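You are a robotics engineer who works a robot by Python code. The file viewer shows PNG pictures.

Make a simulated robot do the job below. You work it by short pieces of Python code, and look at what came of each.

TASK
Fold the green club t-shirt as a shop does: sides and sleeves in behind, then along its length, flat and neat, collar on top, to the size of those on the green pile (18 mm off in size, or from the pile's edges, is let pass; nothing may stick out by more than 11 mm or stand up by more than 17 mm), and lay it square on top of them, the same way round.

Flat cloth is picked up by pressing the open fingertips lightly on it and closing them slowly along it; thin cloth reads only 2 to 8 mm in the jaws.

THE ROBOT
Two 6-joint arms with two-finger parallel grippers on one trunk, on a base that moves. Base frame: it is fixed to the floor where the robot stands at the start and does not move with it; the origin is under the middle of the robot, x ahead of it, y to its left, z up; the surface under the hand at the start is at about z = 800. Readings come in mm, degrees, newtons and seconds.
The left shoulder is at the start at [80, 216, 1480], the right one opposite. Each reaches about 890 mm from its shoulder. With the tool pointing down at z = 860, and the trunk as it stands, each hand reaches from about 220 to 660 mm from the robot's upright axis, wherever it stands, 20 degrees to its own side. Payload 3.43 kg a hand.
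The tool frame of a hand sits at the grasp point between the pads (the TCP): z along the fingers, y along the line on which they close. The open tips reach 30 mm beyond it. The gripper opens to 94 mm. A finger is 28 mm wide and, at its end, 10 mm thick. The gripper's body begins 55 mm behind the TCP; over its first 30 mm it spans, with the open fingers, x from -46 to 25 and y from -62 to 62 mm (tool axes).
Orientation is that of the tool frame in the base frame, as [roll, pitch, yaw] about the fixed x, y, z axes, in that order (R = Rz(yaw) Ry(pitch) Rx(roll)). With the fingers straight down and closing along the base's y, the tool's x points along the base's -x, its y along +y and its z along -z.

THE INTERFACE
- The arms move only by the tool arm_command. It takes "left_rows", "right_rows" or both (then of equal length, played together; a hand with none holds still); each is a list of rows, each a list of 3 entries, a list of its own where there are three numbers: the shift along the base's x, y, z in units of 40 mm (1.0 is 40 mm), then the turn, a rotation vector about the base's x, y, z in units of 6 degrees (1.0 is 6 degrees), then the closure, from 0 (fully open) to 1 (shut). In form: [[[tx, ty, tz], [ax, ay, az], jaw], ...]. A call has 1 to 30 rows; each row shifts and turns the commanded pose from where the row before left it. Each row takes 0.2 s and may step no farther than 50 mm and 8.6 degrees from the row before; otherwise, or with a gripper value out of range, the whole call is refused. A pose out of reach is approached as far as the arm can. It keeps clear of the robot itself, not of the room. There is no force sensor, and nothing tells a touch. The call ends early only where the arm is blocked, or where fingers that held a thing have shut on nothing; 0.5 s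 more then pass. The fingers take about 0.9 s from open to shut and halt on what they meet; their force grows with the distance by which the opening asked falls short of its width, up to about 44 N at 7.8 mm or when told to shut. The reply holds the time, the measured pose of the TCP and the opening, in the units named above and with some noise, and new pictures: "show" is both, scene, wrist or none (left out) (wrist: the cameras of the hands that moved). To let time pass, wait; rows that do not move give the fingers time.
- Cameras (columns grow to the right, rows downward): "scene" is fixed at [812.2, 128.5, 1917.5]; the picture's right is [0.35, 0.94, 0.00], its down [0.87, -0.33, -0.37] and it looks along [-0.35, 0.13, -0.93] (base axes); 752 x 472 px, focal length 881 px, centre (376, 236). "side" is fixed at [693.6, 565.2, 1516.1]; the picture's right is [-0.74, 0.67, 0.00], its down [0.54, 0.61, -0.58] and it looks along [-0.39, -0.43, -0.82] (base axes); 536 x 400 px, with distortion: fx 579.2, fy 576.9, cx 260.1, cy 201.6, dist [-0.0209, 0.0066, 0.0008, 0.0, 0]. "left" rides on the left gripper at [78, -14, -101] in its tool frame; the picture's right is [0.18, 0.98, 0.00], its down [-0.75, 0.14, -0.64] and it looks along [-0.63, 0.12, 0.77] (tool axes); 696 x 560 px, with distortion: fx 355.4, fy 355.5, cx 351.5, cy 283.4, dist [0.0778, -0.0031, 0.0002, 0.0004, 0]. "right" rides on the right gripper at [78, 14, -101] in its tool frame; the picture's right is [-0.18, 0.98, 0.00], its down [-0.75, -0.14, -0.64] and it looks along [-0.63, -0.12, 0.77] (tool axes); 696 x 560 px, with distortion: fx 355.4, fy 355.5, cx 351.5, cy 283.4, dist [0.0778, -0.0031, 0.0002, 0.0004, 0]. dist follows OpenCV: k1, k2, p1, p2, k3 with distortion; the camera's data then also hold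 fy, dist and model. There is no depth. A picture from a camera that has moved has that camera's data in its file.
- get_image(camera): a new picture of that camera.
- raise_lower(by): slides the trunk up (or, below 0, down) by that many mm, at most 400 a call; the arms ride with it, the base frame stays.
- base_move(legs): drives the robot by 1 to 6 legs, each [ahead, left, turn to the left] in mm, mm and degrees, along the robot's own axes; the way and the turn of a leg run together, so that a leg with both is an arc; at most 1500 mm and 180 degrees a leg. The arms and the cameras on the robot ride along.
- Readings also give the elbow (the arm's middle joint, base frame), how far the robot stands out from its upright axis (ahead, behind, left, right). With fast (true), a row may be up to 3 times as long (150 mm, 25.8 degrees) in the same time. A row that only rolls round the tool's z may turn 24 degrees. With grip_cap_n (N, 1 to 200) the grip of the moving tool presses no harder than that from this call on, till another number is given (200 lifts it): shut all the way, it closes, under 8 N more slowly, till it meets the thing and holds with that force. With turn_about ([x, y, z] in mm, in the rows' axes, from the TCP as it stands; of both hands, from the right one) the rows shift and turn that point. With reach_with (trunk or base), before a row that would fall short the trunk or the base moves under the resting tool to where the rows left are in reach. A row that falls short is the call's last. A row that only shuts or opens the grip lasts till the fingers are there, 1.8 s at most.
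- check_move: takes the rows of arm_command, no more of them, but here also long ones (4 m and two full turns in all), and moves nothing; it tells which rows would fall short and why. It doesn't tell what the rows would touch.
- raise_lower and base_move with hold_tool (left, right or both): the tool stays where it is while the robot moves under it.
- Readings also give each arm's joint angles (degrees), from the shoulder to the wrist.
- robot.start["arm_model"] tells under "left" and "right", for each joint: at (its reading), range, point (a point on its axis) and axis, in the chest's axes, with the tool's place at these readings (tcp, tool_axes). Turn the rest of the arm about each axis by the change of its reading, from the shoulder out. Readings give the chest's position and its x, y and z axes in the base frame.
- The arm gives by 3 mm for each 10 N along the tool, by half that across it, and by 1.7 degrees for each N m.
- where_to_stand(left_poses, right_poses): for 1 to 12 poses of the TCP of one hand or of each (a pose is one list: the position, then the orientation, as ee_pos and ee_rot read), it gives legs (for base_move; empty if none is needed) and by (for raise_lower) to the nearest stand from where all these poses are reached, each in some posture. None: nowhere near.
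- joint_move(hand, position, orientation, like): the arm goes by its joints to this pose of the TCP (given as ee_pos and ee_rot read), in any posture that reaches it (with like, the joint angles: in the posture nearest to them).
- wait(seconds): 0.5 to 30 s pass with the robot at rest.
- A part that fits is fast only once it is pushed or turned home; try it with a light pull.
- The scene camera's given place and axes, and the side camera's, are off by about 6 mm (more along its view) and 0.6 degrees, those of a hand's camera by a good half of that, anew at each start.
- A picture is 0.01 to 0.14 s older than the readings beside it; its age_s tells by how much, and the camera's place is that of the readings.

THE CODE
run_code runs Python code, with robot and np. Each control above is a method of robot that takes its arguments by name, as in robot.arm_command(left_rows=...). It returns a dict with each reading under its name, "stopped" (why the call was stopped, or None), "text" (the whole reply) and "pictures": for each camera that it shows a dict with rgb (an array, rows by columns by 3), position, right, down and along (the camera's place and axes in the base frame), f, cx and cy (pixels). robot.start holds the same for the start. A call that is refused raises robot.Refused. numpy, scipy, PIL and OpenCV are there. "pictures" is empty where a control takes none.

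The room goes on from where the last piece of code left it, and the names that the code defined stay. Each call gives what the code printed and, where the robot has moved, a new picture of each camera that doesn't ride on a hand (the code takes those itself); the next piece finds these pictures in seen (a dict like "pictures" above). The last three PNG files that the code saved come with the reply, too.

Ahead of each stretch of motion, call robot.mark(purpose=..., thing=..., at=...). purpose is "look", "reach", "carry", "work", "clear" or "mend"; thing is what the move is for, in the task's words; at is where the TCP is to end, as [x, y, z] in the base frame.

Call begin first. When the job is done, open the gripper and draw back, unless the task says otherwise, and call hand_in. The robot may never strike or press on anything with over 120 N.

Request:
begin()

```text
The code runs in /workdir/runs/start0.
t: 0.0
left_ee_pos: [349.4, 389.3, 1011.8]
left_ee_rot: [-179.9, 0.0, -179.9]
left_opening: 94.0
left_joint angles: [32.9, -3.1, 0.0, 118.2, 0.1, -115.1, -32.7]
left_elbow: [95.0, 225.0, 1116.0]
right_ee_pos: [455.8, 70.4, 1053.8]
right_ee_rot: [-180.0, 0.0, -180.0]
right_opening: 94.0
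right_joint angles: [-37.3, 21.8, 0.0, 93.5, 0.0, -115.2, 37.3]
right_elbow: [214.0, -113.0, 1157.0]
trunk travel left (down, up): [-811.0, 29.0]
robot x, y, heading: [-0.1, 0.9, -0.2]
stands out: [510.0, 330.0, 450.0, 310.0]
chest position: [0.3, 0.1, 1479.9]
chest axes: [[1.0, 0.0, -0.0002], [0.0, 1.0, -0.0001], [0.0002, 0.0001, 1.0]]
at 0 s; pictures: scene, side
```

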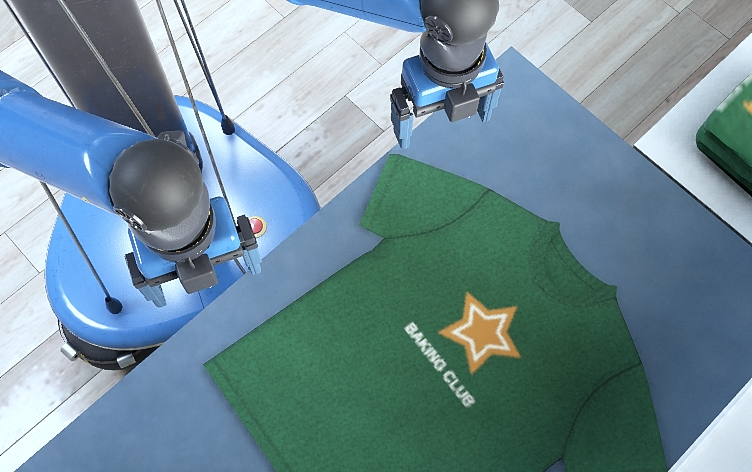

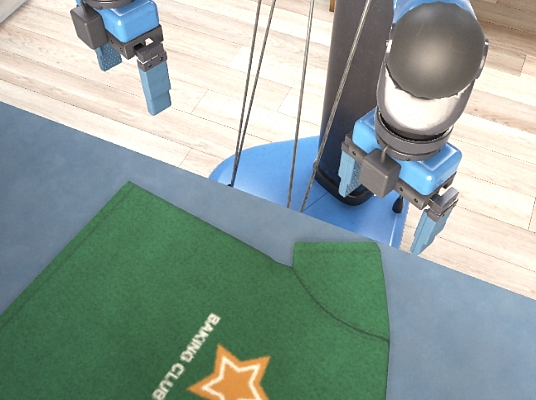

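```python
from PIL import Image
import cv2, json
print(robot.start.keys())
for k,v in robot.start.items():
    if k not in('pictures','text'): print(k, v)
P={}
for c in ['scene','side','left','right']:
    r=robot.get_image(camera=c)
    p=r['pictures'][c]; P[c]=p
    print(c,{k:v for k,v in p.items() if k!='rgb'})
    Image.fromarray(p['rgb']).save(f'{c}0.png')
Image.fromarray(P['left']['rgb']).save('l.png');Image.fromarray(P['right']['rgb']).save('r.png')
Image.fromarray(P['scene']['rgb']).resize((1504,944),Image.LANCZOS).save('s.png')
```

```text
dict_keys(['stopped', 'text', 't', 'left_ee_pos', 'left_ee_rot', 'left_opening', 'left_joint angles', 'left_elbow', 'right_ee_pos', 'right_ee_rot', 'right_opening', 'right_joint angles', 'right_elbow', 'trunk travel left (down, up)', 'robot x, y, heading', 'stands out', 'chest position', 'chest axes', 'pictures', 'arm_model'])
stopped None
t 0.0
left_ee_pos [349.4, 389.3, 1011.8]
left_ee_rot [-179.9, 0.0, -179.9]
left_opening 94.0
left_joint angles [32.9, -3.1, 0.0, 118.2, 0.1, -115.1, -32.7]
left_elbow [95.0, 225.0, 1116.0]
right_ee_pos [455.8, 70.4, 1053.8]
right_ee_rot [-180.0, 0.0, -180.0]
right_opening 94.0
right_joint angles [-37.3, 21.8, 0.0, 93.5, 0.0, -115.2, 37.3]
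right_elbow [214.0, -113.0, 1157.0]
trunk travel left (down, up) [-811.0, 29.0]
robot x, y, heading [-0.1, 0.9, -0.2]
stands out [510.0, 330.0, 450.0, 310.0]
chest position [0.3, 0.1, 1479.9]
chest axes [[1.0, 0.0, -0.0002], [0.0, 1.0, -0.0001], [0.0002, 0.0001, 1.0]]
arm_model {'left': {'at': [32.89, -3.11, 0.0, 118.17, 0.14, -115.13, -32.73], 'range': [[-107.0, 107.0], [-66.0, 124.0], [0.0, 0.0], [2.0, 147.0], [-164.0, 164.0], [-115.0, 115.0], [-172.0, 172.0]], 'point': [[79.7, 215.5, 102.1], [79.7, 215.5, 0.2], [74.8, 212.3, -108.3], [94.3, 224.9, -363.7], [184.8, 283.4, -354.1], [349.0, 389.6, -262.6], [349.0, 389.5, -332.6]], 'axis': [[-0.0002, -0.0001, 1.0], [0.543, -0.8397, 0.0], [0.0, 0.0, 0.0], [0.543, -0.8397, 0.0], [-0.7606, -0.4919, -0.4237], [0.5422, -0.8403, 0.0022], [-0.0003, 0.0024, 1.0]], 'slides': [False, False, False, False, False, False, False], 'tcp': [349.1, 389.1, -467.6], 'tool_axes': [[-1.0, -0.0017, -0.0003], [-0.0017, 1.0, -0.0024], [0.0003, -0.0024, -1.0]]}, 'right': {'at': [-37.29, 21.77, 0.0, 93.45, -0.01, -115.16, 37.29], 'range': [[-107.0, 107.0], [-66.0, 124.0], [0.0, 0.0], [2.0, 147.0], [-164.0, 164.0], [-115.0, 115.0], [-172.0, 172.0]], 'point': [[79.7, -215.8, 102.1], [79.7, -215.8, 0.2], [111.8, -191.3, -100.8], [214.1, -113.5, -322.6], [299.8, -48.2, -312.8], [455.2, 70.1, -220.7], [455.2, 70.2, -290.7]], 'axis': [[0.0002, 0.0001, -1.0], [0.6058, -0.7956, 0.0], [0.0, 0.0, 0.0], [0.6058, -0.7956, 0.0], [0.7197, 0.548, 0.4263], [0.6058, -0.7956, 0.0002], [0.0011, 0.0007, -1.0]], 'slides': [False, False, False, False, False, False, False], 'tcp': [455.4, 70.2, -425.7], 'tool_axes': [[-1.0, 0.0001, -0.0011], [0.0001, 1.0, 0.0007], [0.0011, 0.0007, -1.0]]}}
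scene {'position': array([ 812.2,  128.5, 1917.5]), 'right': array([0.3531, 0.9356, 0.    ]), 'down': array([ 0.8674, -0.3274, -0.3748]), 'along': array([-0.3506,  0.1323, -0.9271]), 'f': 880.8, 'cx': 376.0, 'cy': 236.0, 'age_s': 0.106}
side {'position': array([ 693.6,  565.2, 1516.1]), 'right': array([-0.7445,  0.6676,  0.    ]), 'down': array([ 0.5447,  0.6075, -0.5781]), 'along': array([-0.386 , -0.4304, -0.8159]), 'f': 579.2, 'cx': 260.1, 'cy': 201.6, 'fy': 576.9, 'dist': array([-0.0209,  0.0066,  0.0008,  0.    ,  0.    ]), 'model': 'radial', 'age_s': 0.114}
left {'position': array([ 272. ,  375. , 1113.1]), 'right': array([-0.1863,  0.9825, -0.0024]), 'down': array([0.7521, 0.1442, 0.6431]), 'along': array([ 0.6322,  0.118 , -0.7657]), 'f': 355.4, 'cx': 351.5, 'cy': 283.4, 'fy': 355.5, 'dist': array([ 0.0778, -0.0031,  0.0002,  0.0004,  0.    ]), 'model': 'radial', 'age_s': 0.132}
right {'position': array([ 377.9,   85.6, 1154.2]), 'right': array([0.1837, 0.983 , 0.0014]), 'down': array([ 0.7521, -0.1415,  0.6437]), 'along': array([ 0.633 , -0.1171, -0.7653]), 'f': 355.4, 'cx': 351.5, 'cy': 283.4, 'fy': 355.5, 'dist': array([ 0.0778, -0.0031,  0.0002,  0.0004,  0.    ]), 'model': 'radial', 'age_s': 0.126}
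at 0 s; pictures: l.png, r.png, s.png
```

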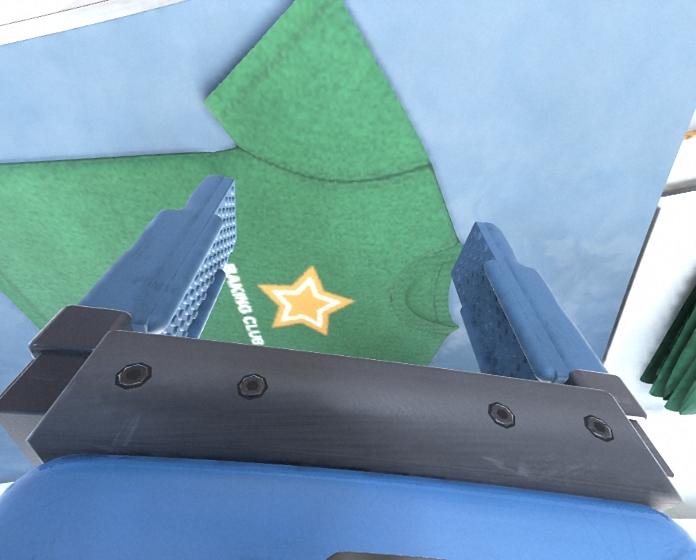

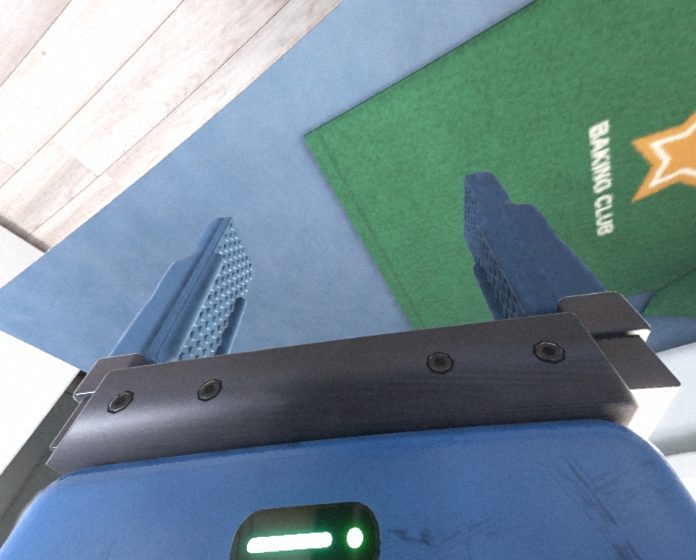

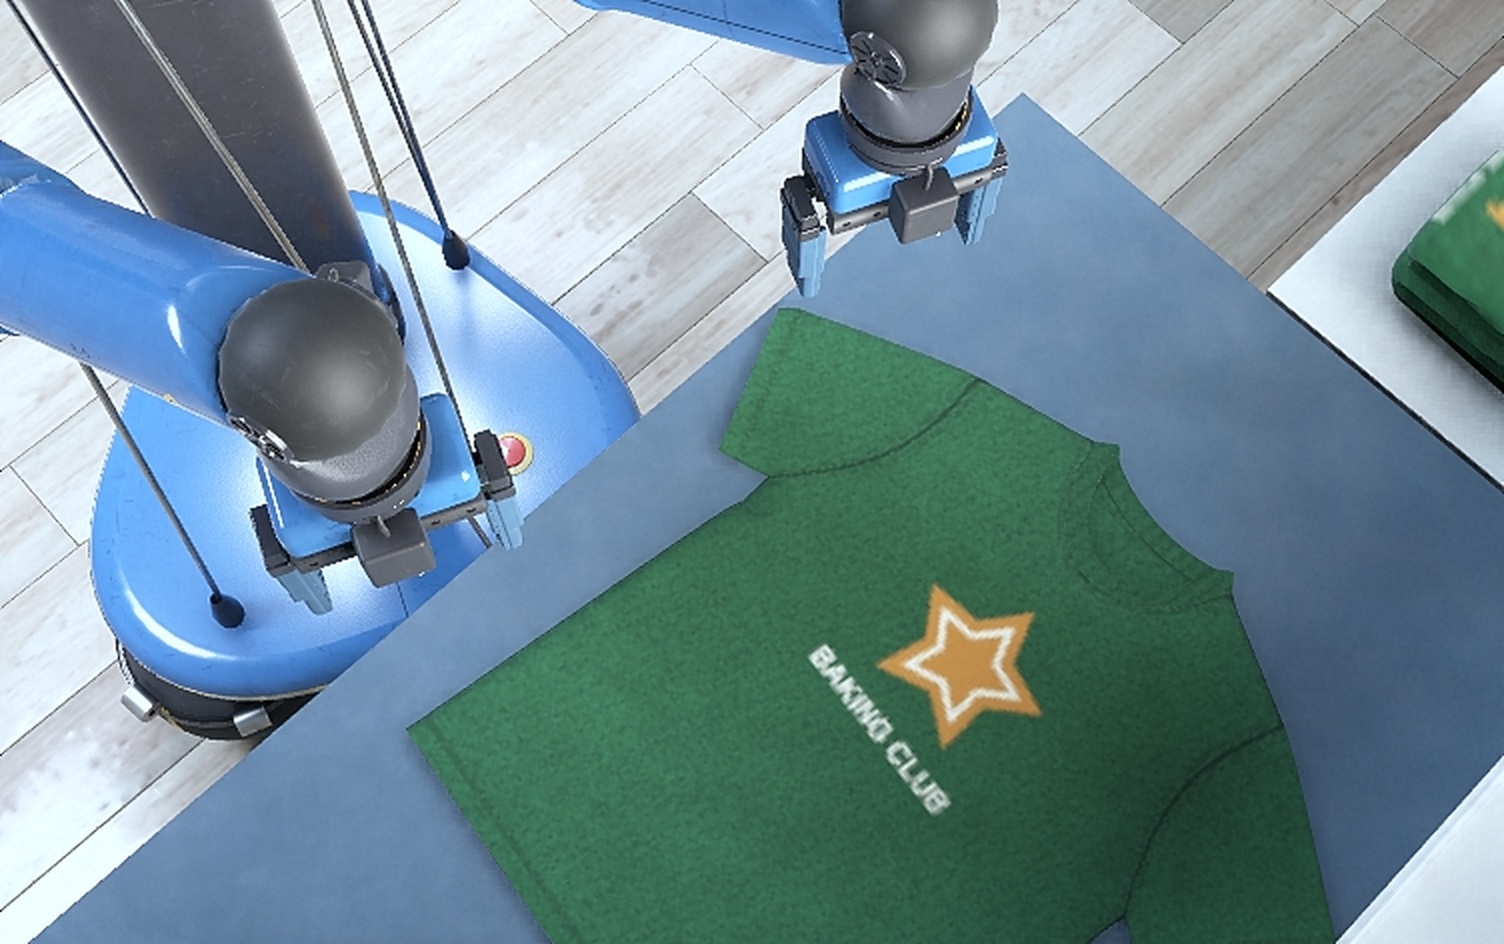

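```python
def proj(p, X):
    X=np.asarray(X,float); d=X-p['position']
    x=d@p['right']; y=d@p['down']; z=d@p['along']
    x=x/z;y=y/z
    if 'dist' in p:
        k1,k2,p1,p2,k3=p['dist']; r2=x*x+y*y
        s=1+k1*r2+k2*r2**2+k3*r2**3
        x,y=x*s+2*p1*x*y+p2*(r2+2*x*x), y*s+p1*(r2+2*y*y)+2*p2*x*y
        z=np.where(r2>3,-1,z)
    return np.stack([p['cx']+p['f']*x, p['cy']+p.get('fy',p['f'])*y],-1), z
def ray(p,u,v):
    K=np.array([[p['f'],0,p['cx']],[0,p.get('fy',p['f']),p['cy']],[0,0,1]])
    n=cv2.undistortPoints(np.array([[[u,v]]],float),K,np.array(p.get('dist',np.zeros(5)),float))[0,0]
    d=n[0]*p['right']+n[1]*p['down']+p['along']
    return d/np.linalg.norm(d)
def bp(p,u,v,z=800):
    d=ray(p,u,v); return p['position']+d*(z-p['position'][2])/d[2]
def tri(obs):
    A=np.zeros((3,3));b=np.zeros(3)
    for p,u,v in obs:
        d=ray(p,u,v);M=np.eye(3)-np.outer(d,d);A+=M;b+=M@p['position']
    X=np.linalg.solve(A,b)
    return X,[np.round(proj(p,X)[0]-[u,v],1) for p,u,v in obs]
def ortho(p,z=800,x0=100,x1=1200,y0=-400,y1=1100,s=1.0,grid=100):
    # image: up=+x, left=+y
    xs=np.arange(x1,x0,-s); ys=np.arange(y1,y0,-s)
    X,Y=np.meshgrid(xs,ys,indexing='ij')
    uv,zz=proj(p,np.stack([X,Y,np.full_like(X,z)],-1))
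    uv[zz<=0]=-10
    im=cv2.remap(np.ascontiguousarray(p['rgb']),uv[...,0].astype('f4'),uv[...,1].astype('f4'),cv2.INTER_CUBIC)
    if grid:
        ov=im.copy()
        for x in range(int(np.ceil(x0/grid)*grid),int(x1)+1,grid):
            r=int(round((x1-x)/s)); cv2.line(ov,(0,r),(im.shape[1],r),(255,255,0),1); cv2.putText(im,str(x),(2,r-2),0,0.45,(255,0,0),1);cv2.putText(ov,str(x),(2,r-2),0,0.45,(255,0,0),1)
        for y in range(int(np.ceil(y0/grid)*grid),int(y1)+1,grid):
            c=int(round((y1-y)/s)); cv2.line(ov,(c,0),(c,im.shape[0]),(255,255,0),1); cv2.putText(im,str(y),(c+2,12),0,0.45,(255,0,0),1);cv2.putText(ov,str(y),(c+2,12),0,0.45,(255,0,0),1)
        im=cv2.addWeighted(im,0.7,ov,0.3,0)
    return im
def save(im,n): Image.fromarray(im).save(n)
for c in ['scene','left','right']:
    save(ortho(P[c]),f'o_{c}.png')
```

```text
at 0 s; pictures: o_scene.png, o_left.png, o_right.png
```

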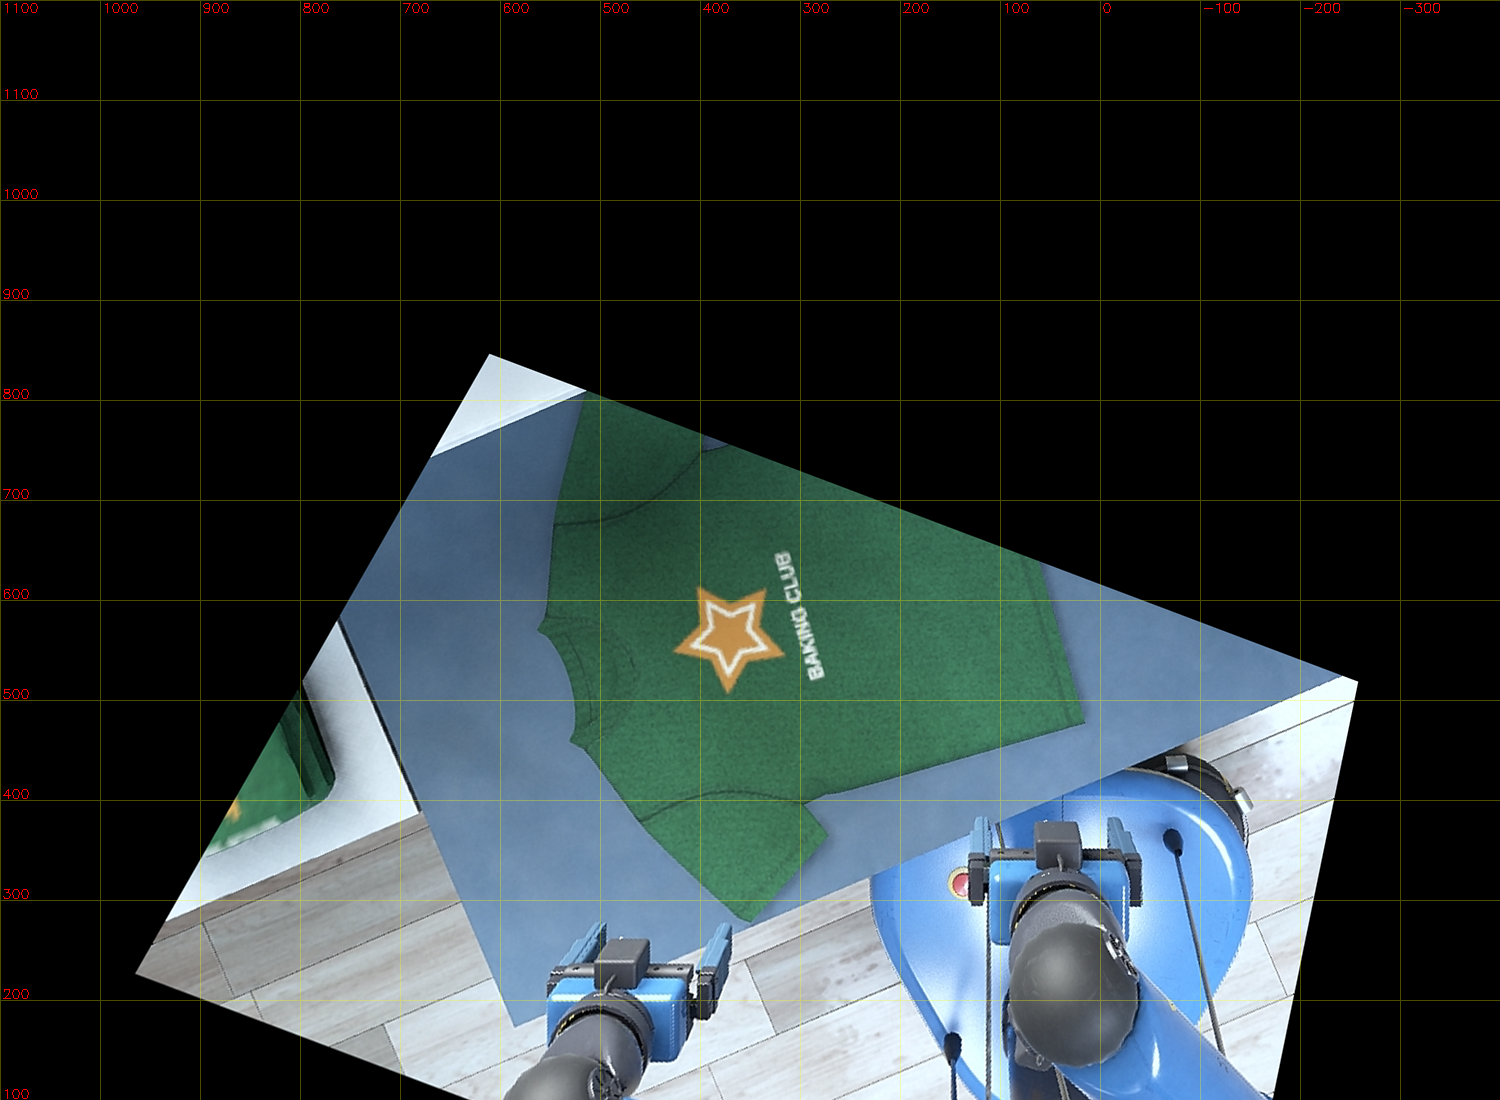

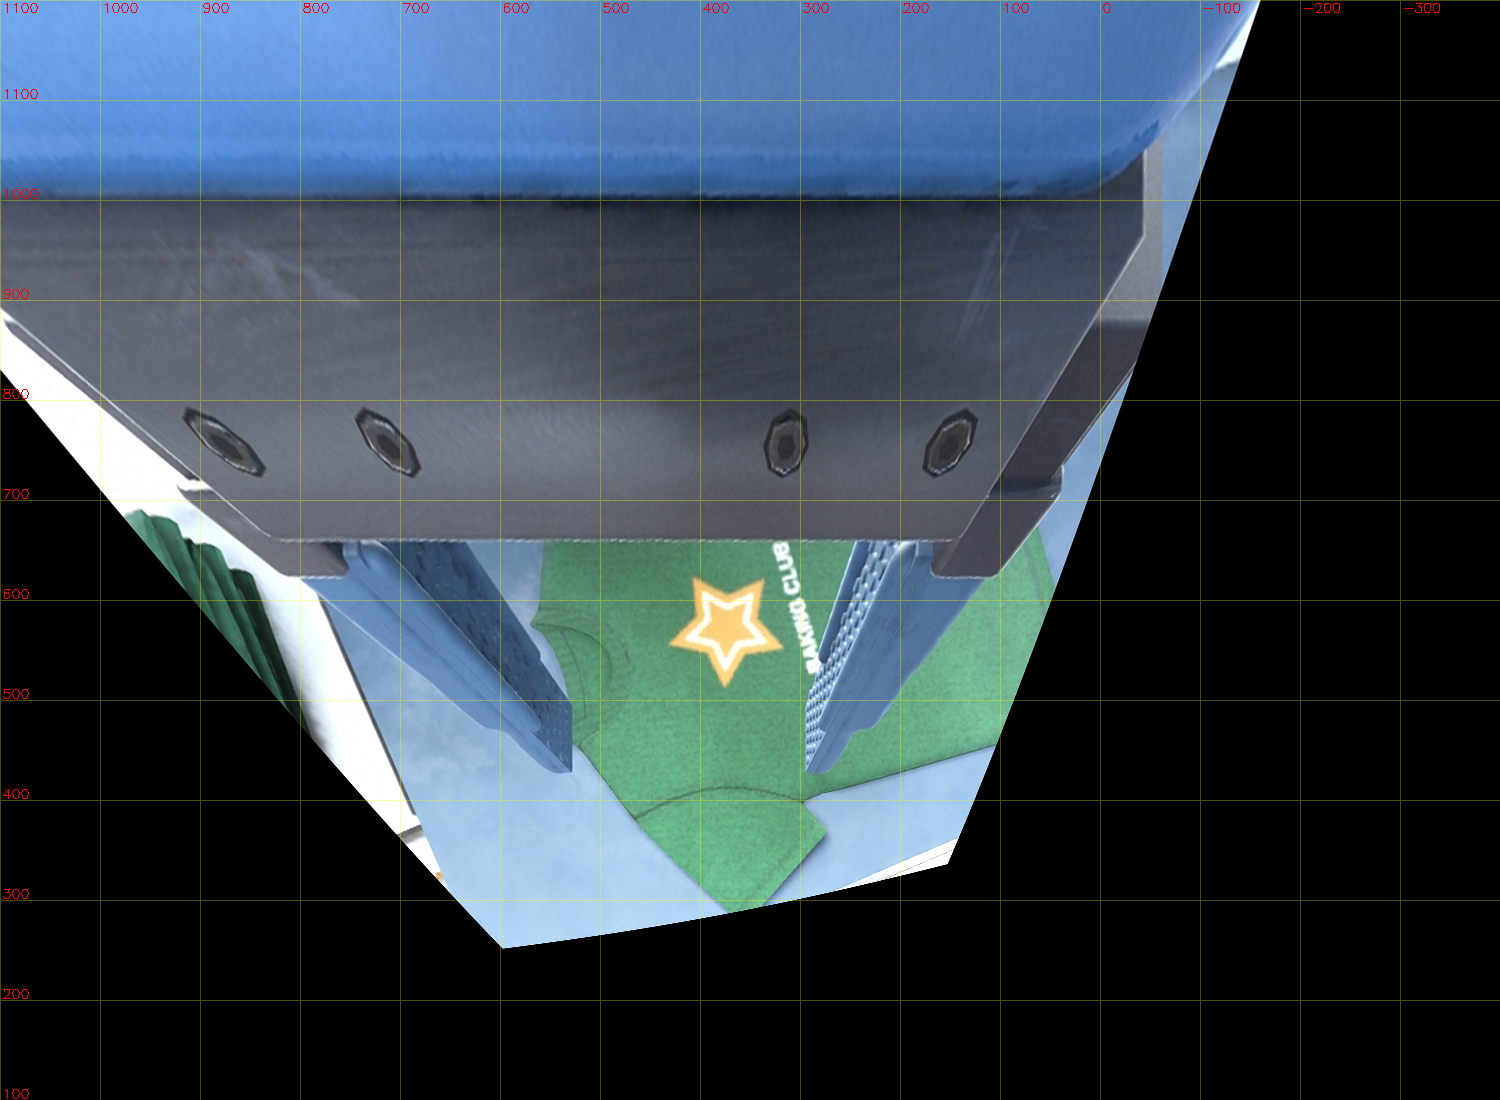

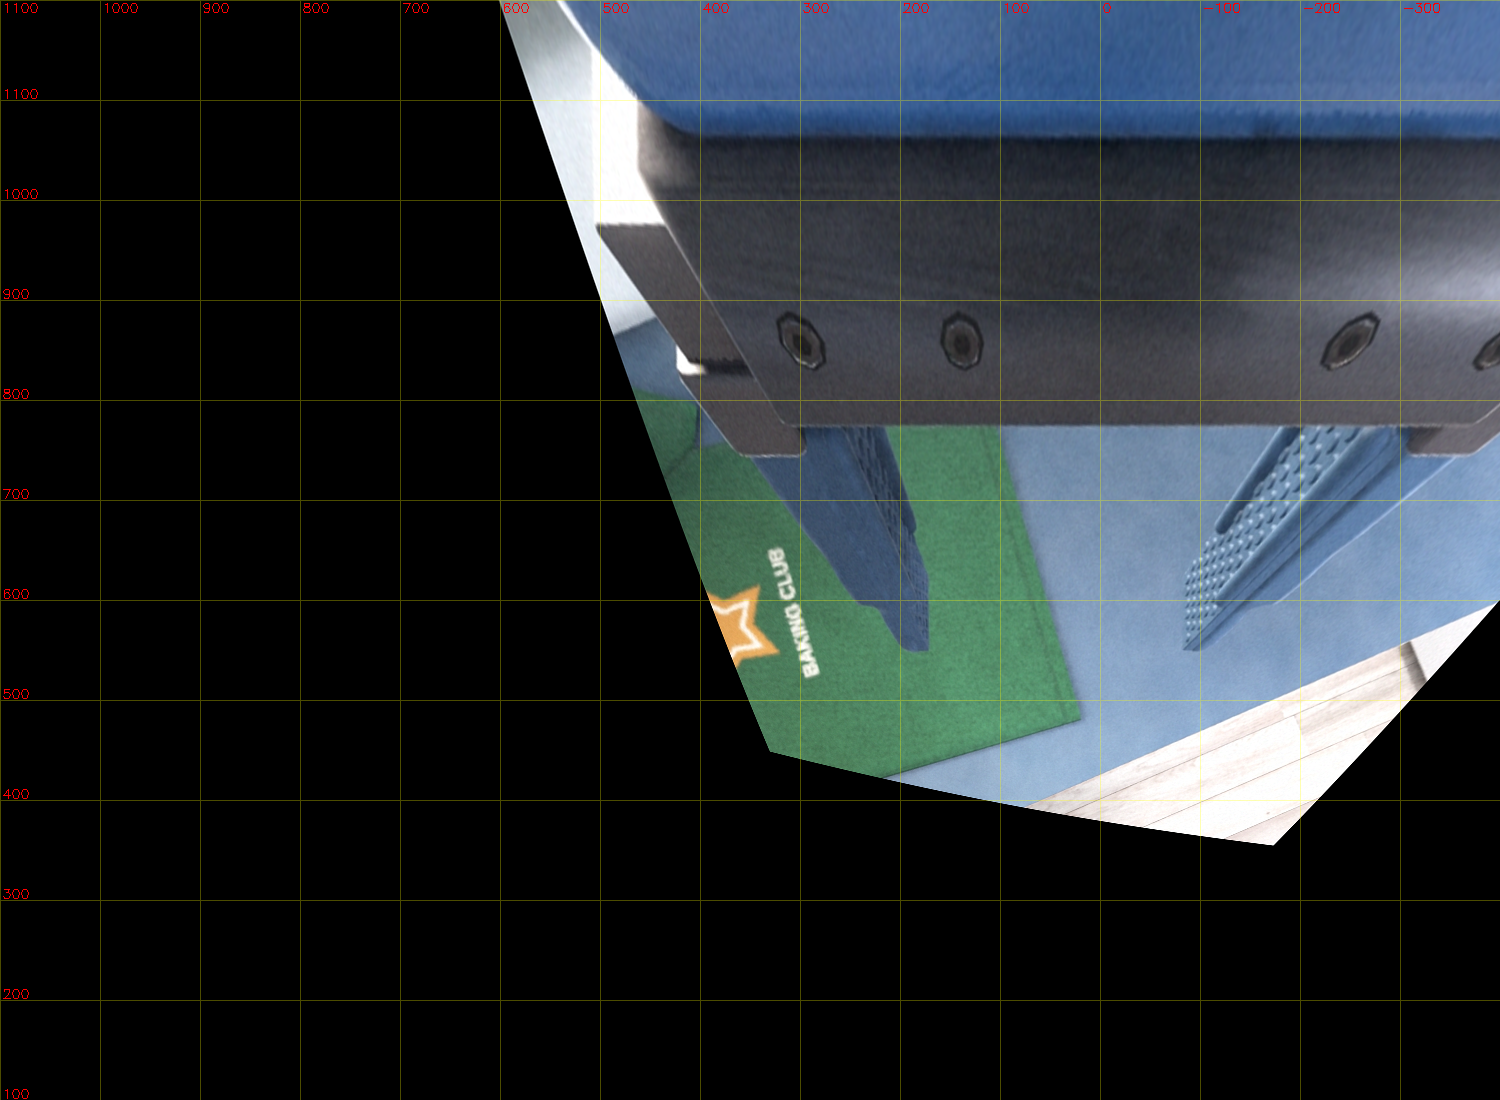

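```python
def crop(p,x0,y0,x1,y1,k=4,g=1.0):
    im=p['rgb'][y0:y1,x0:x1]
    im=(255*(im/255.)**g).astype('u1')
    return cv2.resize(im,None,fx=k,fy=k,interpolation=cv2.INTER_CUBIC)
def avg(c,n=4):
    ps=[robot.get_image(camera=c)['pictures'][c] for _ in range(n)]
    p=dict(ps[-1]); p['rgb']=np.mean([q['rgb'] for q in ps],0).round().astype('u1'); return p
P0={c:avg(c) for c in ['scene','side','left','right']}
save(crop(P0['scene'],560,20,752,472,3),'a.png')
save(crop(P0['left'],340,100,696,560,3),'b.png')
save(crop(P0['right'],520,200,696,560,3),'c.png')
```

```text
at 0 s; pictures: a.png, b.png, c.png
```

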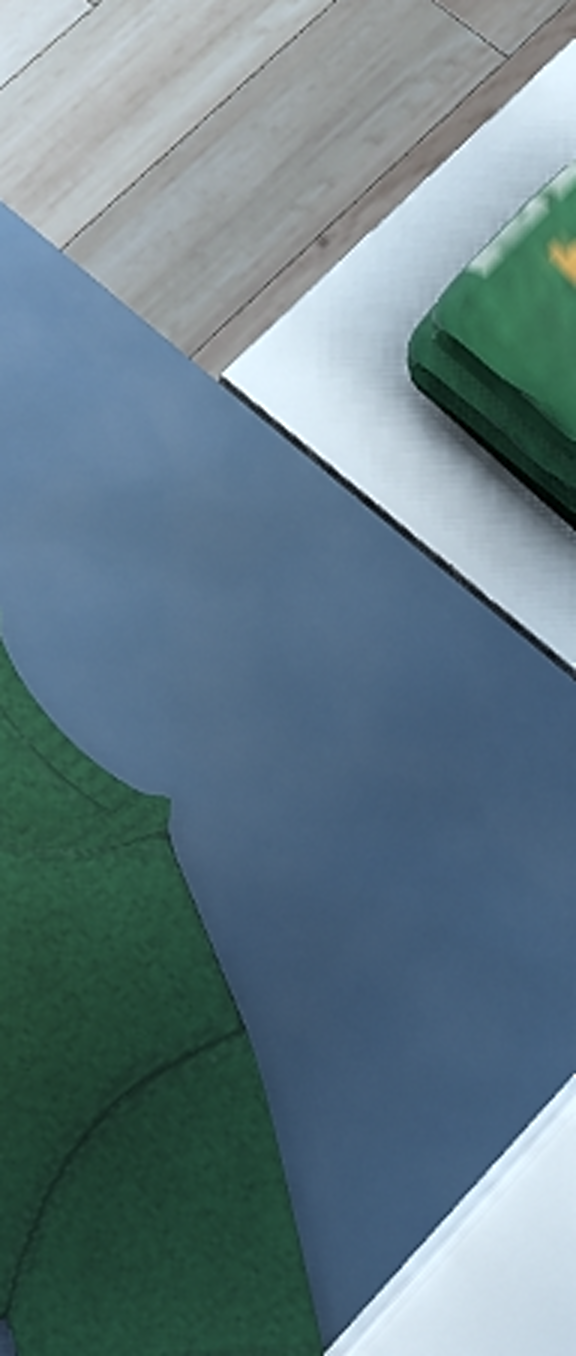

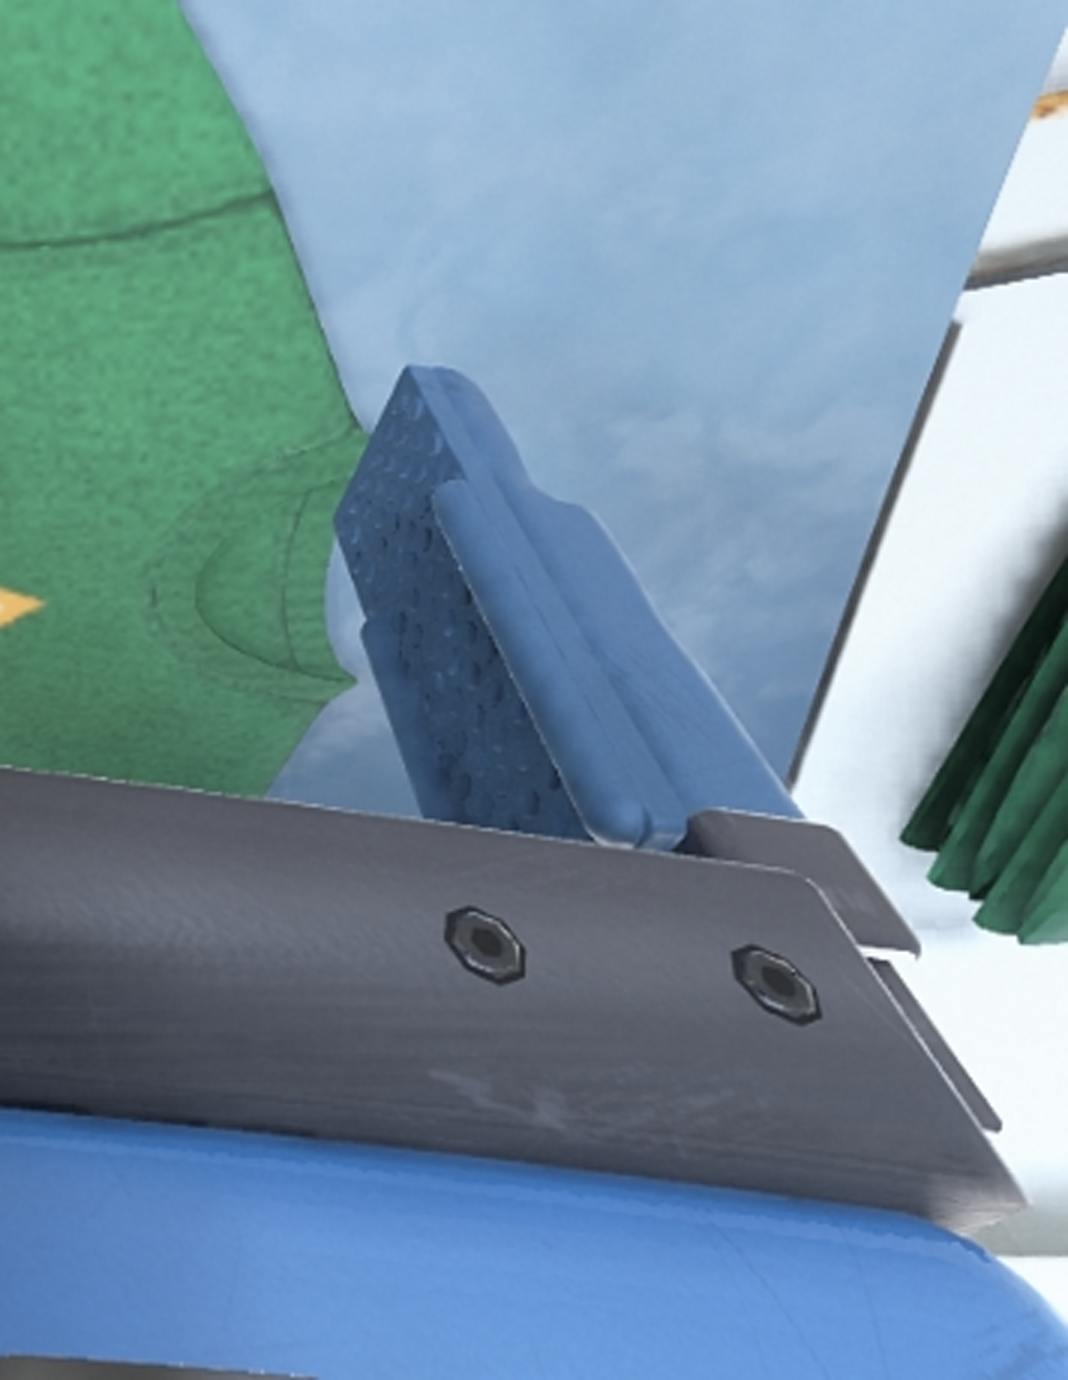

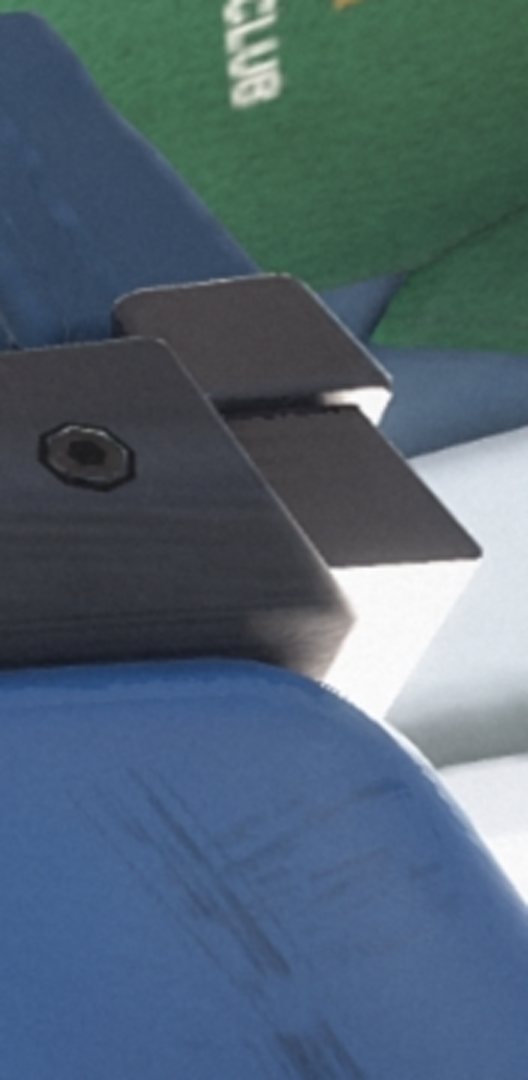

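```python
th=np.radians(22.96); na=np.array([np.cos(th),np.sin(th),0]); nb=np.array([-np.sin(th),np.cos(th),0])
def ab(X): X=np.asarray(X,float); return np.array([X@na,X@nb,X[2]])
def W(a,b,z): return a*na+b*nb+np.array([0,0,z])
def r2(p,u,v):
    d=ray(p,u,v); return np.array([p['position']@na,p['position'][2]]),np.array([d@na,d[2]])
def isect(r1,r2_):
    t=np.linalg.solve(np.stack([r1[1],-r2_[1]],1),r2_[0]-r1[0]); return r1[0]+t[0]*r1[1]
s=r2(P0['scene'],560+325/3,20+1352/3); s2=r2(P0['scene'],752,20+1075/3)
for q in [r2(P0['right'],663,455),r2(P0['right'],696,450),r2(P0['left'],680,519)]:
    print(q, isect(s,q),isect(s2,q))
print('wall',ab(bp(P0['right'],520+415/3,200+457/3)),ab(bp(P0['right'],696,200+425/3)))
# table height by triangulation
print(tri([(P0['scene'],203.5,364.5),(P0['side'],130,181),(P0['right'],304,135)]))
print(tri([(P0['scene'],360,225),(P0['side'],295,241.5),(P0['left'],204,101)]))
save(ortho(P0['side'],x0=200,x1=900,y0=-100,y1=700),'a.png')
```

```text
(array([ 381.35335059, 1154.2       ]), array([ 0.93316591, -0.34504086])) [926.29935687 952.70459956] [926.75177185 952.53731778]
(array([ 381.35335059, 1154.2       ]), array([ 0.92775677, -0.34192815])) [926.20795356 953.39184355] [926.65997018 953.22525118]
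(array([ 396.73460565, 1113.1       ]), array([ 0.87377006, -0.2581674 ])) [925.75553663 956.79348005] [926.20138488 956.66174804]
wall [988.40347717  68.43571987 800.        ] [987.46925562 111.72313892 800.        ]
(array([479.21055545,  19.08015137, 798.09510248]), [array([2.6, 0.2]), array([-1.1, -0.7]), array([-2., -2.])])
(array([366.74561583, 274.14783882, 801.824536  ]), [array([ 0.7, -0.6]), array([-0.9,  0.3]), array([-0.9, -1.3])])
at 0 s; pictures: a.png
```

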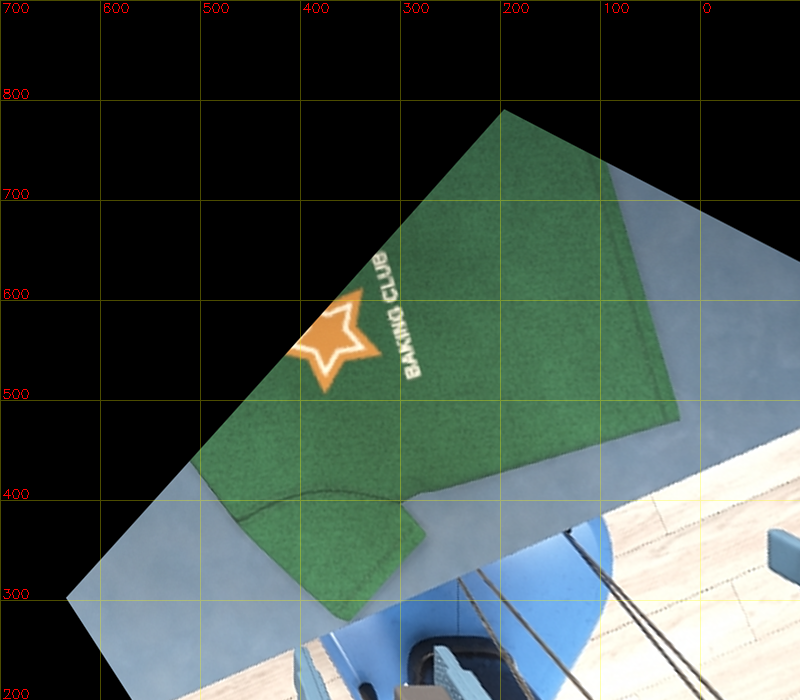

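```python
from scipy.spatial.transform import Rotation as Rot, Slerp
from scipy.optimize import least_squares
AM=robot.start['arm_model']
def fk(h,q,full=False):
    m=AM[h]; R=np.eye(3); t=np.zeros(3); pts=[]
    for i in range(7):
        ax=np.array(m['axis'][i]); pt=np.array(m['point'][i])
        pts.append(R@pt+t)
        if np.linalg.norm(ax)<.5: continue
        Ri=Rot.from_rotvec(ax/np.linalg.norm(ax)*np.radians(q[i]-m['at'][i])).as_matrix()
        t=R@(pt-Ri@pt)+t; R=R@Ri
    p=R@np.array(m['tcp'])+t; Rt=R@np.array(m['tool_axes']).T
    return (p,Rt,np.array(pts)) if full else (p,Rt)
IDX=[0,1,3,4,5,6]
def Rz(d): return Rot.from_euler('z',d,degrees=True).as_matrix()
def ik(h,p,R,base,q0=None):
    # base=(x,y,heading,chest z)
    Rb=Rz(base[2]); pc=Rb.T@(np.array(p,float)-[base[0],base[1],base[3]]); Rc=Rb.T@R
    m=AM[h]; lo=np.array([m['range'][i][0] for i in IDX]); hi=np.array([m['range'][i][1] for i in IDX])
    q0=np.array(m['at'] if q0 is None else q0,float)
    def f(x):
        q=np.zeros(7);q[IDX]=x; a,B=fk(h,q)
        return np.r_[a-pc,200*Rot.from_matrix(B@Rc.T).as_rotvec()]
    s=least_squares(f,np.clip(q0[IDX],lo+.5,hi-.5),bounds=(lo,hi))
    q=np.zeros(7);q[IDX]=s.x
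    pts=fk(h,q,True)[2]@Rb.T+[base[0],base[1],base[3]]
    return q,np.linalg.norm(s.fun),pts
def Rtool(yaw,tilt=0,tdir=0):
    # fingers down, camera looking toward azimuth yaw; then fingers leaned by tilt toward azimuth tdir
    R=Rz(yaw)@np.diag([-1.,1,-1])
    ax=np.array([np.sin(np.radians(tdir)),-np.cos(np.radians(tdir)),0])
    return Rot.from_rotvec(ax*np.radians(tilt)).as_matrix()@R
np.set_printoptions(precision=1,suppress=True,linewidth=150)
for h in ['left','right']:
    pts=np.array(AM[h]['point']); print(np.linalg.norm(pts[3]-pts[1]),np.linalg.norm(pts[5]-pts[3]),np.linalg.norm(np.array(AM[h]['tcp'])-pts[5]))
print(Rtool(0,30,0)[:,2])
for cz in [1480,1380,1280,1200]:
    out=[]
    for x in range(300,850,25):
        q,e,_=ik('left',[x,230,830],Rtool(-90),(0,0,0,cz))
        if e<1: out.append(x)
    o2=[]
    for z in range(830,1400,25):
        q,e,_=ik('left',[480,230,z],Rtool(-90),(0,0,0,cz))
        if e<1: o2.append(z)
    print(cz,min(out),max(out),'z at 480',min(o2),max(o2))
# base outline
for uv in [(320,208),(250,260),(130,340),(45,260),(180,95),(290,165)]:
    print([bp(P0['scene'],*uv,z) for z in (200,300)])
```

```text
364.3140540797184 319.7176723298229 205.00063414536064
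364.3192144260305 319.72140998062673 205.00012195118325
[ 0.5  0.  -0.9]
1480 300 600 z at 480 830 1005
1380 300 650 z at 480 830 905
Traceback (most recent call last):
  File "code5", line 47, in <module>
    print(cz,min(out),max(out),'z at 480',min(o2),max(o2))
                                          ~~~^^^^
ValueError: min() iterable argument is empty
at 0 s; pictures: none, as the robot has not moved
```

```python
L1,L2,L3=364.3,319.7,205.
def planar(r,dz,tilt):
    wr=r-L3*np.sin(np.radians(tilt)); wz=dz+L3*np.cos(np.radians(tilt))
    d=np.hypot(wr,wz)
    if d>L1+L2-1: return None
    c=(d*d-L1*L1-L2*L2)/(2*L1*L2)
    if c<-1: return None
    e=np.degrees(np.arccos(c))
    g=np.degrees(np.arctan2(wr,-wz))
    s=g-np.degrees(np.arctan2(L2*np.sin(np.radians(e)),L1+L2*np.cos(np.radians(e))))
    return s,e,tilt-(s+e)
print(planar(np.hypot(349-80,389-216),1011.8-1480,0))
for tilt in [0,20,40]:
    print('tilt',tilt)
    for dz in range(-100,-751,-50):
        ok=[r for r in range(50,900,10) if (lambda q:q is not None and q[1]<147 and abs(q[2])<115 and q[0]>-66)(planar(r,dz,tilt))]
        print(dz,(min(ok),max(ok)) if ok else None,end=' | ')
    print()
for uv in [(320,208),(250,260),(130,340),(45,260),(180,95),(290,165)]:
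    print([bp(P0['scene'],*uv,z) for z in (200,300)])
print(tri([(P0['scene'],229,132),(P0['side'],398,212)]))
```

```text
(np.float64(2.5820386796044446), np.float64(105.78342819323579), np.float64(-108.36546687284024))
tilt 0
-100 (660, 670) | -150 (650, 680) | -200 (640, 680) | -250 (610, 680) | -300 (580, 670) | -350 (530, 660) | -400 (50, 650) | -450 (50, 630) | -500 (50, 610) | -550 (50, 580) | -600 (50, 550) | -650 (50, 510) | -700 (50, 470) | -750 (50, 410) | 
tilt 20
-100 (640, 740) | -150 (620, 750) | -200 (580, 750) | -250 (530, 750) | -300 (450, 740) | -350 (200, 730) | -400 (60, 720) | -450 (50, 700) | -500 (50, 680) | -550 (50, 650) | -600 (50, 610) | -650 (50, 570) | -700 (50, 520) | -750 (50, 460) | 
tilt 40
-100 (550, 810) | -150 (500, 810) | -200 (420, 810) | -250 (310, 800) | -300 (280, 790) | -350 (190, 780) | -400 (110, 770) | -450 (90, 740) | -500 (60, 720) | -550 (50, 690) | -600 (50, 650) | -650 (50, 600) | -700 (50, 540) | -750 (50, 470) | 
[array([ 60.4, 284.7, 200. ]), array([104.1, 275.6, 300. ])]
[array([120.5, 109.3, 200. ]), array([160.8, 110.4, 300. ])]
[array([ 199., -168.,  200.]), array([ 234.7, -150.7,  300. ])]
[array([ -30.1, -289.7,  200. ]), array([  19. , -265.3,  300. ])]
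[array([-312.9,   82. ,  200. ]), array([-247.4,   84.7,  300. ])]
[array([-59.1, 257.5, 200. ]), array([ -8.4, 249.9, 300. ])]
(array([-172.6,  157.2,  221.4]), [array([-0.1, -0.5]), array([-0.3,  0.2])])
at 0 s; pictures: none, as the robot has not moved
```

```python
a=ortho(P0['scene'],z=200,x0=-400,x1=400,y0=-400,y1=400)
b=ortho(P0['side'],z=200,x0=-400,x1=400,y0=-400,y1=400)
save(np.hstack([a,b]),'a.png')
```

```text
at 0 s; pictures: a.png
```

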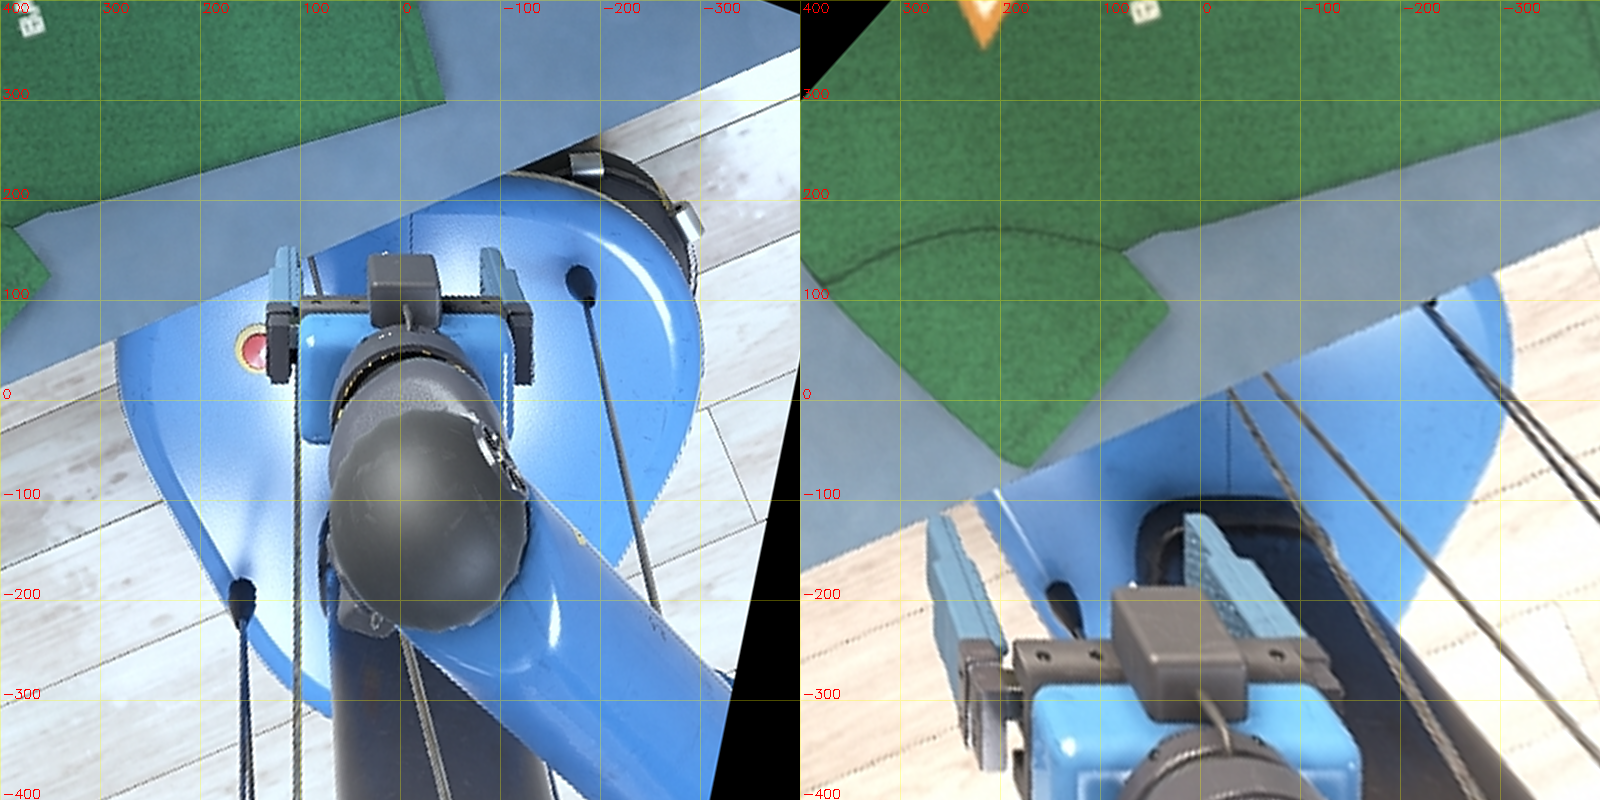

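```python
S={}
def upd(r):
    S.update({k:v for k,v in r.items() if k not in('pictures','text')}); return r
upd(robot.start)
def pose(h): return np.array(S[h+'_ee_pos'],float),Rot.from_euler('xyz',S[h+'_ee_rot'],degrees=True).as_matrix()
def basep(): b=S['robot x, y, heading']; return (b[0],b[1],b[2],S['chest position'][2])
def status():
    for h in ['left','right']:
        p,R=pose(h); print(h,'ab',ab(p),'z-axis(ab)',np.round(ab(R[:,2]),2).tolist(),'open',S[h+'_opening'],'q',S[h+'_joint angles'])
    b=basep(); print('base ab',ab([b[0],b[1],b[3]]),'hd',b[2],'t',S['t'],'stopped',S['stopped'])
TH=np.degrees(th)
def RT(yaw,tilt=0,tdir=0): return Rtool(yaw+TH,tilt,tdir+TH)   # angles in the table frame
def interp(p0,R0,p1,R1,n,ease=True):
    s=np.arange(1,n+1)/n
    if ease: s=0.5*s+0.5*(0.5-0.5*np.cos(np.pi*s))
    rv=Rot.from_matrix(R1@R0.T).as_rotvec()
    return [(p0+(p1-p0)*k,Rot.from_rotvec(rv*k).as_matrix()@R0) for k in s]
def nrows(p0,R0,p1,R1,v=36,w=6.4):
    return max(1,int(np.ceil(max(np.linalg.norm(p1-p0)/v,np.degrees(np.linalg.norm(Rot.from_matrix(R1@R0.T).as_rotvec()))/w))))
def torows(p0,R0,path,jaw):
    rows=[]; js=np.broadcast_to(jaw,(len(path),))
    for (p,R),j in zip(path,js):
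        rows.append([((p-p0)/40).tolist(),(np.degrees(Rot.from_matrix(R@R0.T).as_rotvec())/6).tolist(),float(j)]); p0,R0=p,R
    return rows
CMD={}; JAW={'left':0.,'right':0.}
def sync(hs=('left','right')):
    for h in hs: CMD[h]=pose(h)
def play(paths,jaws=None,show='none',check=False,**kw):
    jaws=jaws or {}
    args={h+'_rows':torows(*CMD[h],paths[h],jaws.get(h,JAW[h])) for h in paths}
    if check: 
        r=robot.check_move(**args); print(r['text']); return r
    r=upd(robot.arm_command(show=show,**args,**kw))
    for h in paths:
        CMD[h]=paths[h][-1]; JAW[h]=args[h+'_rows'][-1][2]
        print(h,'err',ab(pose(h)[0]-CMD[h][0]))
    if r['stopped']: print('STOPPED',r['stopped']); print(r['text'])
    return r
def leg(a,b,hd):
    x,y,h0,_=basep(); d=W(a,b,0)[:2]-[x,y]; t=hd-h0
    k=1 if abs(t)<1e-3 else np.sin(np.radians(t/2))/np.radians(t/2)
    v=Rz(-h0-t/2)[:2,:2]@d/k
    return [float(v[0]),float(v[1]),float(t)]
b=W(120,40,0); B=(b[0],b[1],TH,1480)
print(ik('left',W(660,600,1120),RT(10,20,10),B)[:2])
robot.mark(purpose='reach',thing='green club t-shirt',at=W(469,429,1012).tolist())
r=upd(robot.base_move(legs=[leg(120,40,TH)])); print(r['text']); status(); sync()
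P1={c:avg(c) for c in ['left','right']}
save(P1['left']['rgb'],'l.png'); save(P1['right']['rgb'],'r.png')
```

```text
(array([  40.4,   31. ,    0. ,   88.4,   10.2, -101.8,  -26.7]), np.float64(1.3399171212712173e-11))
t: 1.8
left_ee_pos: [261.4, 574.6, 1013.2]
left_ee_rot: [180.0, 0.1, -156.9]
left_opening: 94.0
left_joint angles: [32.9, -3.1, 0.0, 118.1, 0.1, -115.1, -32.7]
left_elbow: [91.0, 327.0, 1116.0]
right_ee_pos: [483.7, 322.3, 1054.7]
right_ee_rot: [179.9, 0.1, -157.0]
right_opening: 94.0
right_joint angles: [-37.3, 21.8, 0.0, 93.4, 0.0, -115.2, 37.3]
right_elbow: [334.0, 62.0, 1157.0]
trunk travel left (down, up): [-811.0, 29.0]
robot x, y, heading: [92.9, 82.6, 23.3]
stands out: [510.0, 410.0, 450.0, 370.0]
chest position: [91.4, 78.6, 1479.9]
chest axes: [[0.9207, 0.3902, 0.0016], [-0.3902, 0.9207, 0.0025], [-0.0005, -0.0029, 1.0]]
left ab [ 464.8  427.1 1013.2] z-axis(ab) [0.0, 0.0, -1.0] open 94.0 q [32.9, -3.1, 0.0, 118.1, 0.1, -115.1, -32.7]
right ab [ 571.1  108.1 1054.7] z-axis(ab) [0.0, 0.0, -1.0] open 94.0 q [-37.3, 21.8, 0.0, 93.4, 0.0, -115.2, 37.3]
base ab [ 117.8   39.8 1479.9] hd 23.3 t 1.8 stopped None
at 2 s; pictures: scene, side, l.png, r.png
```

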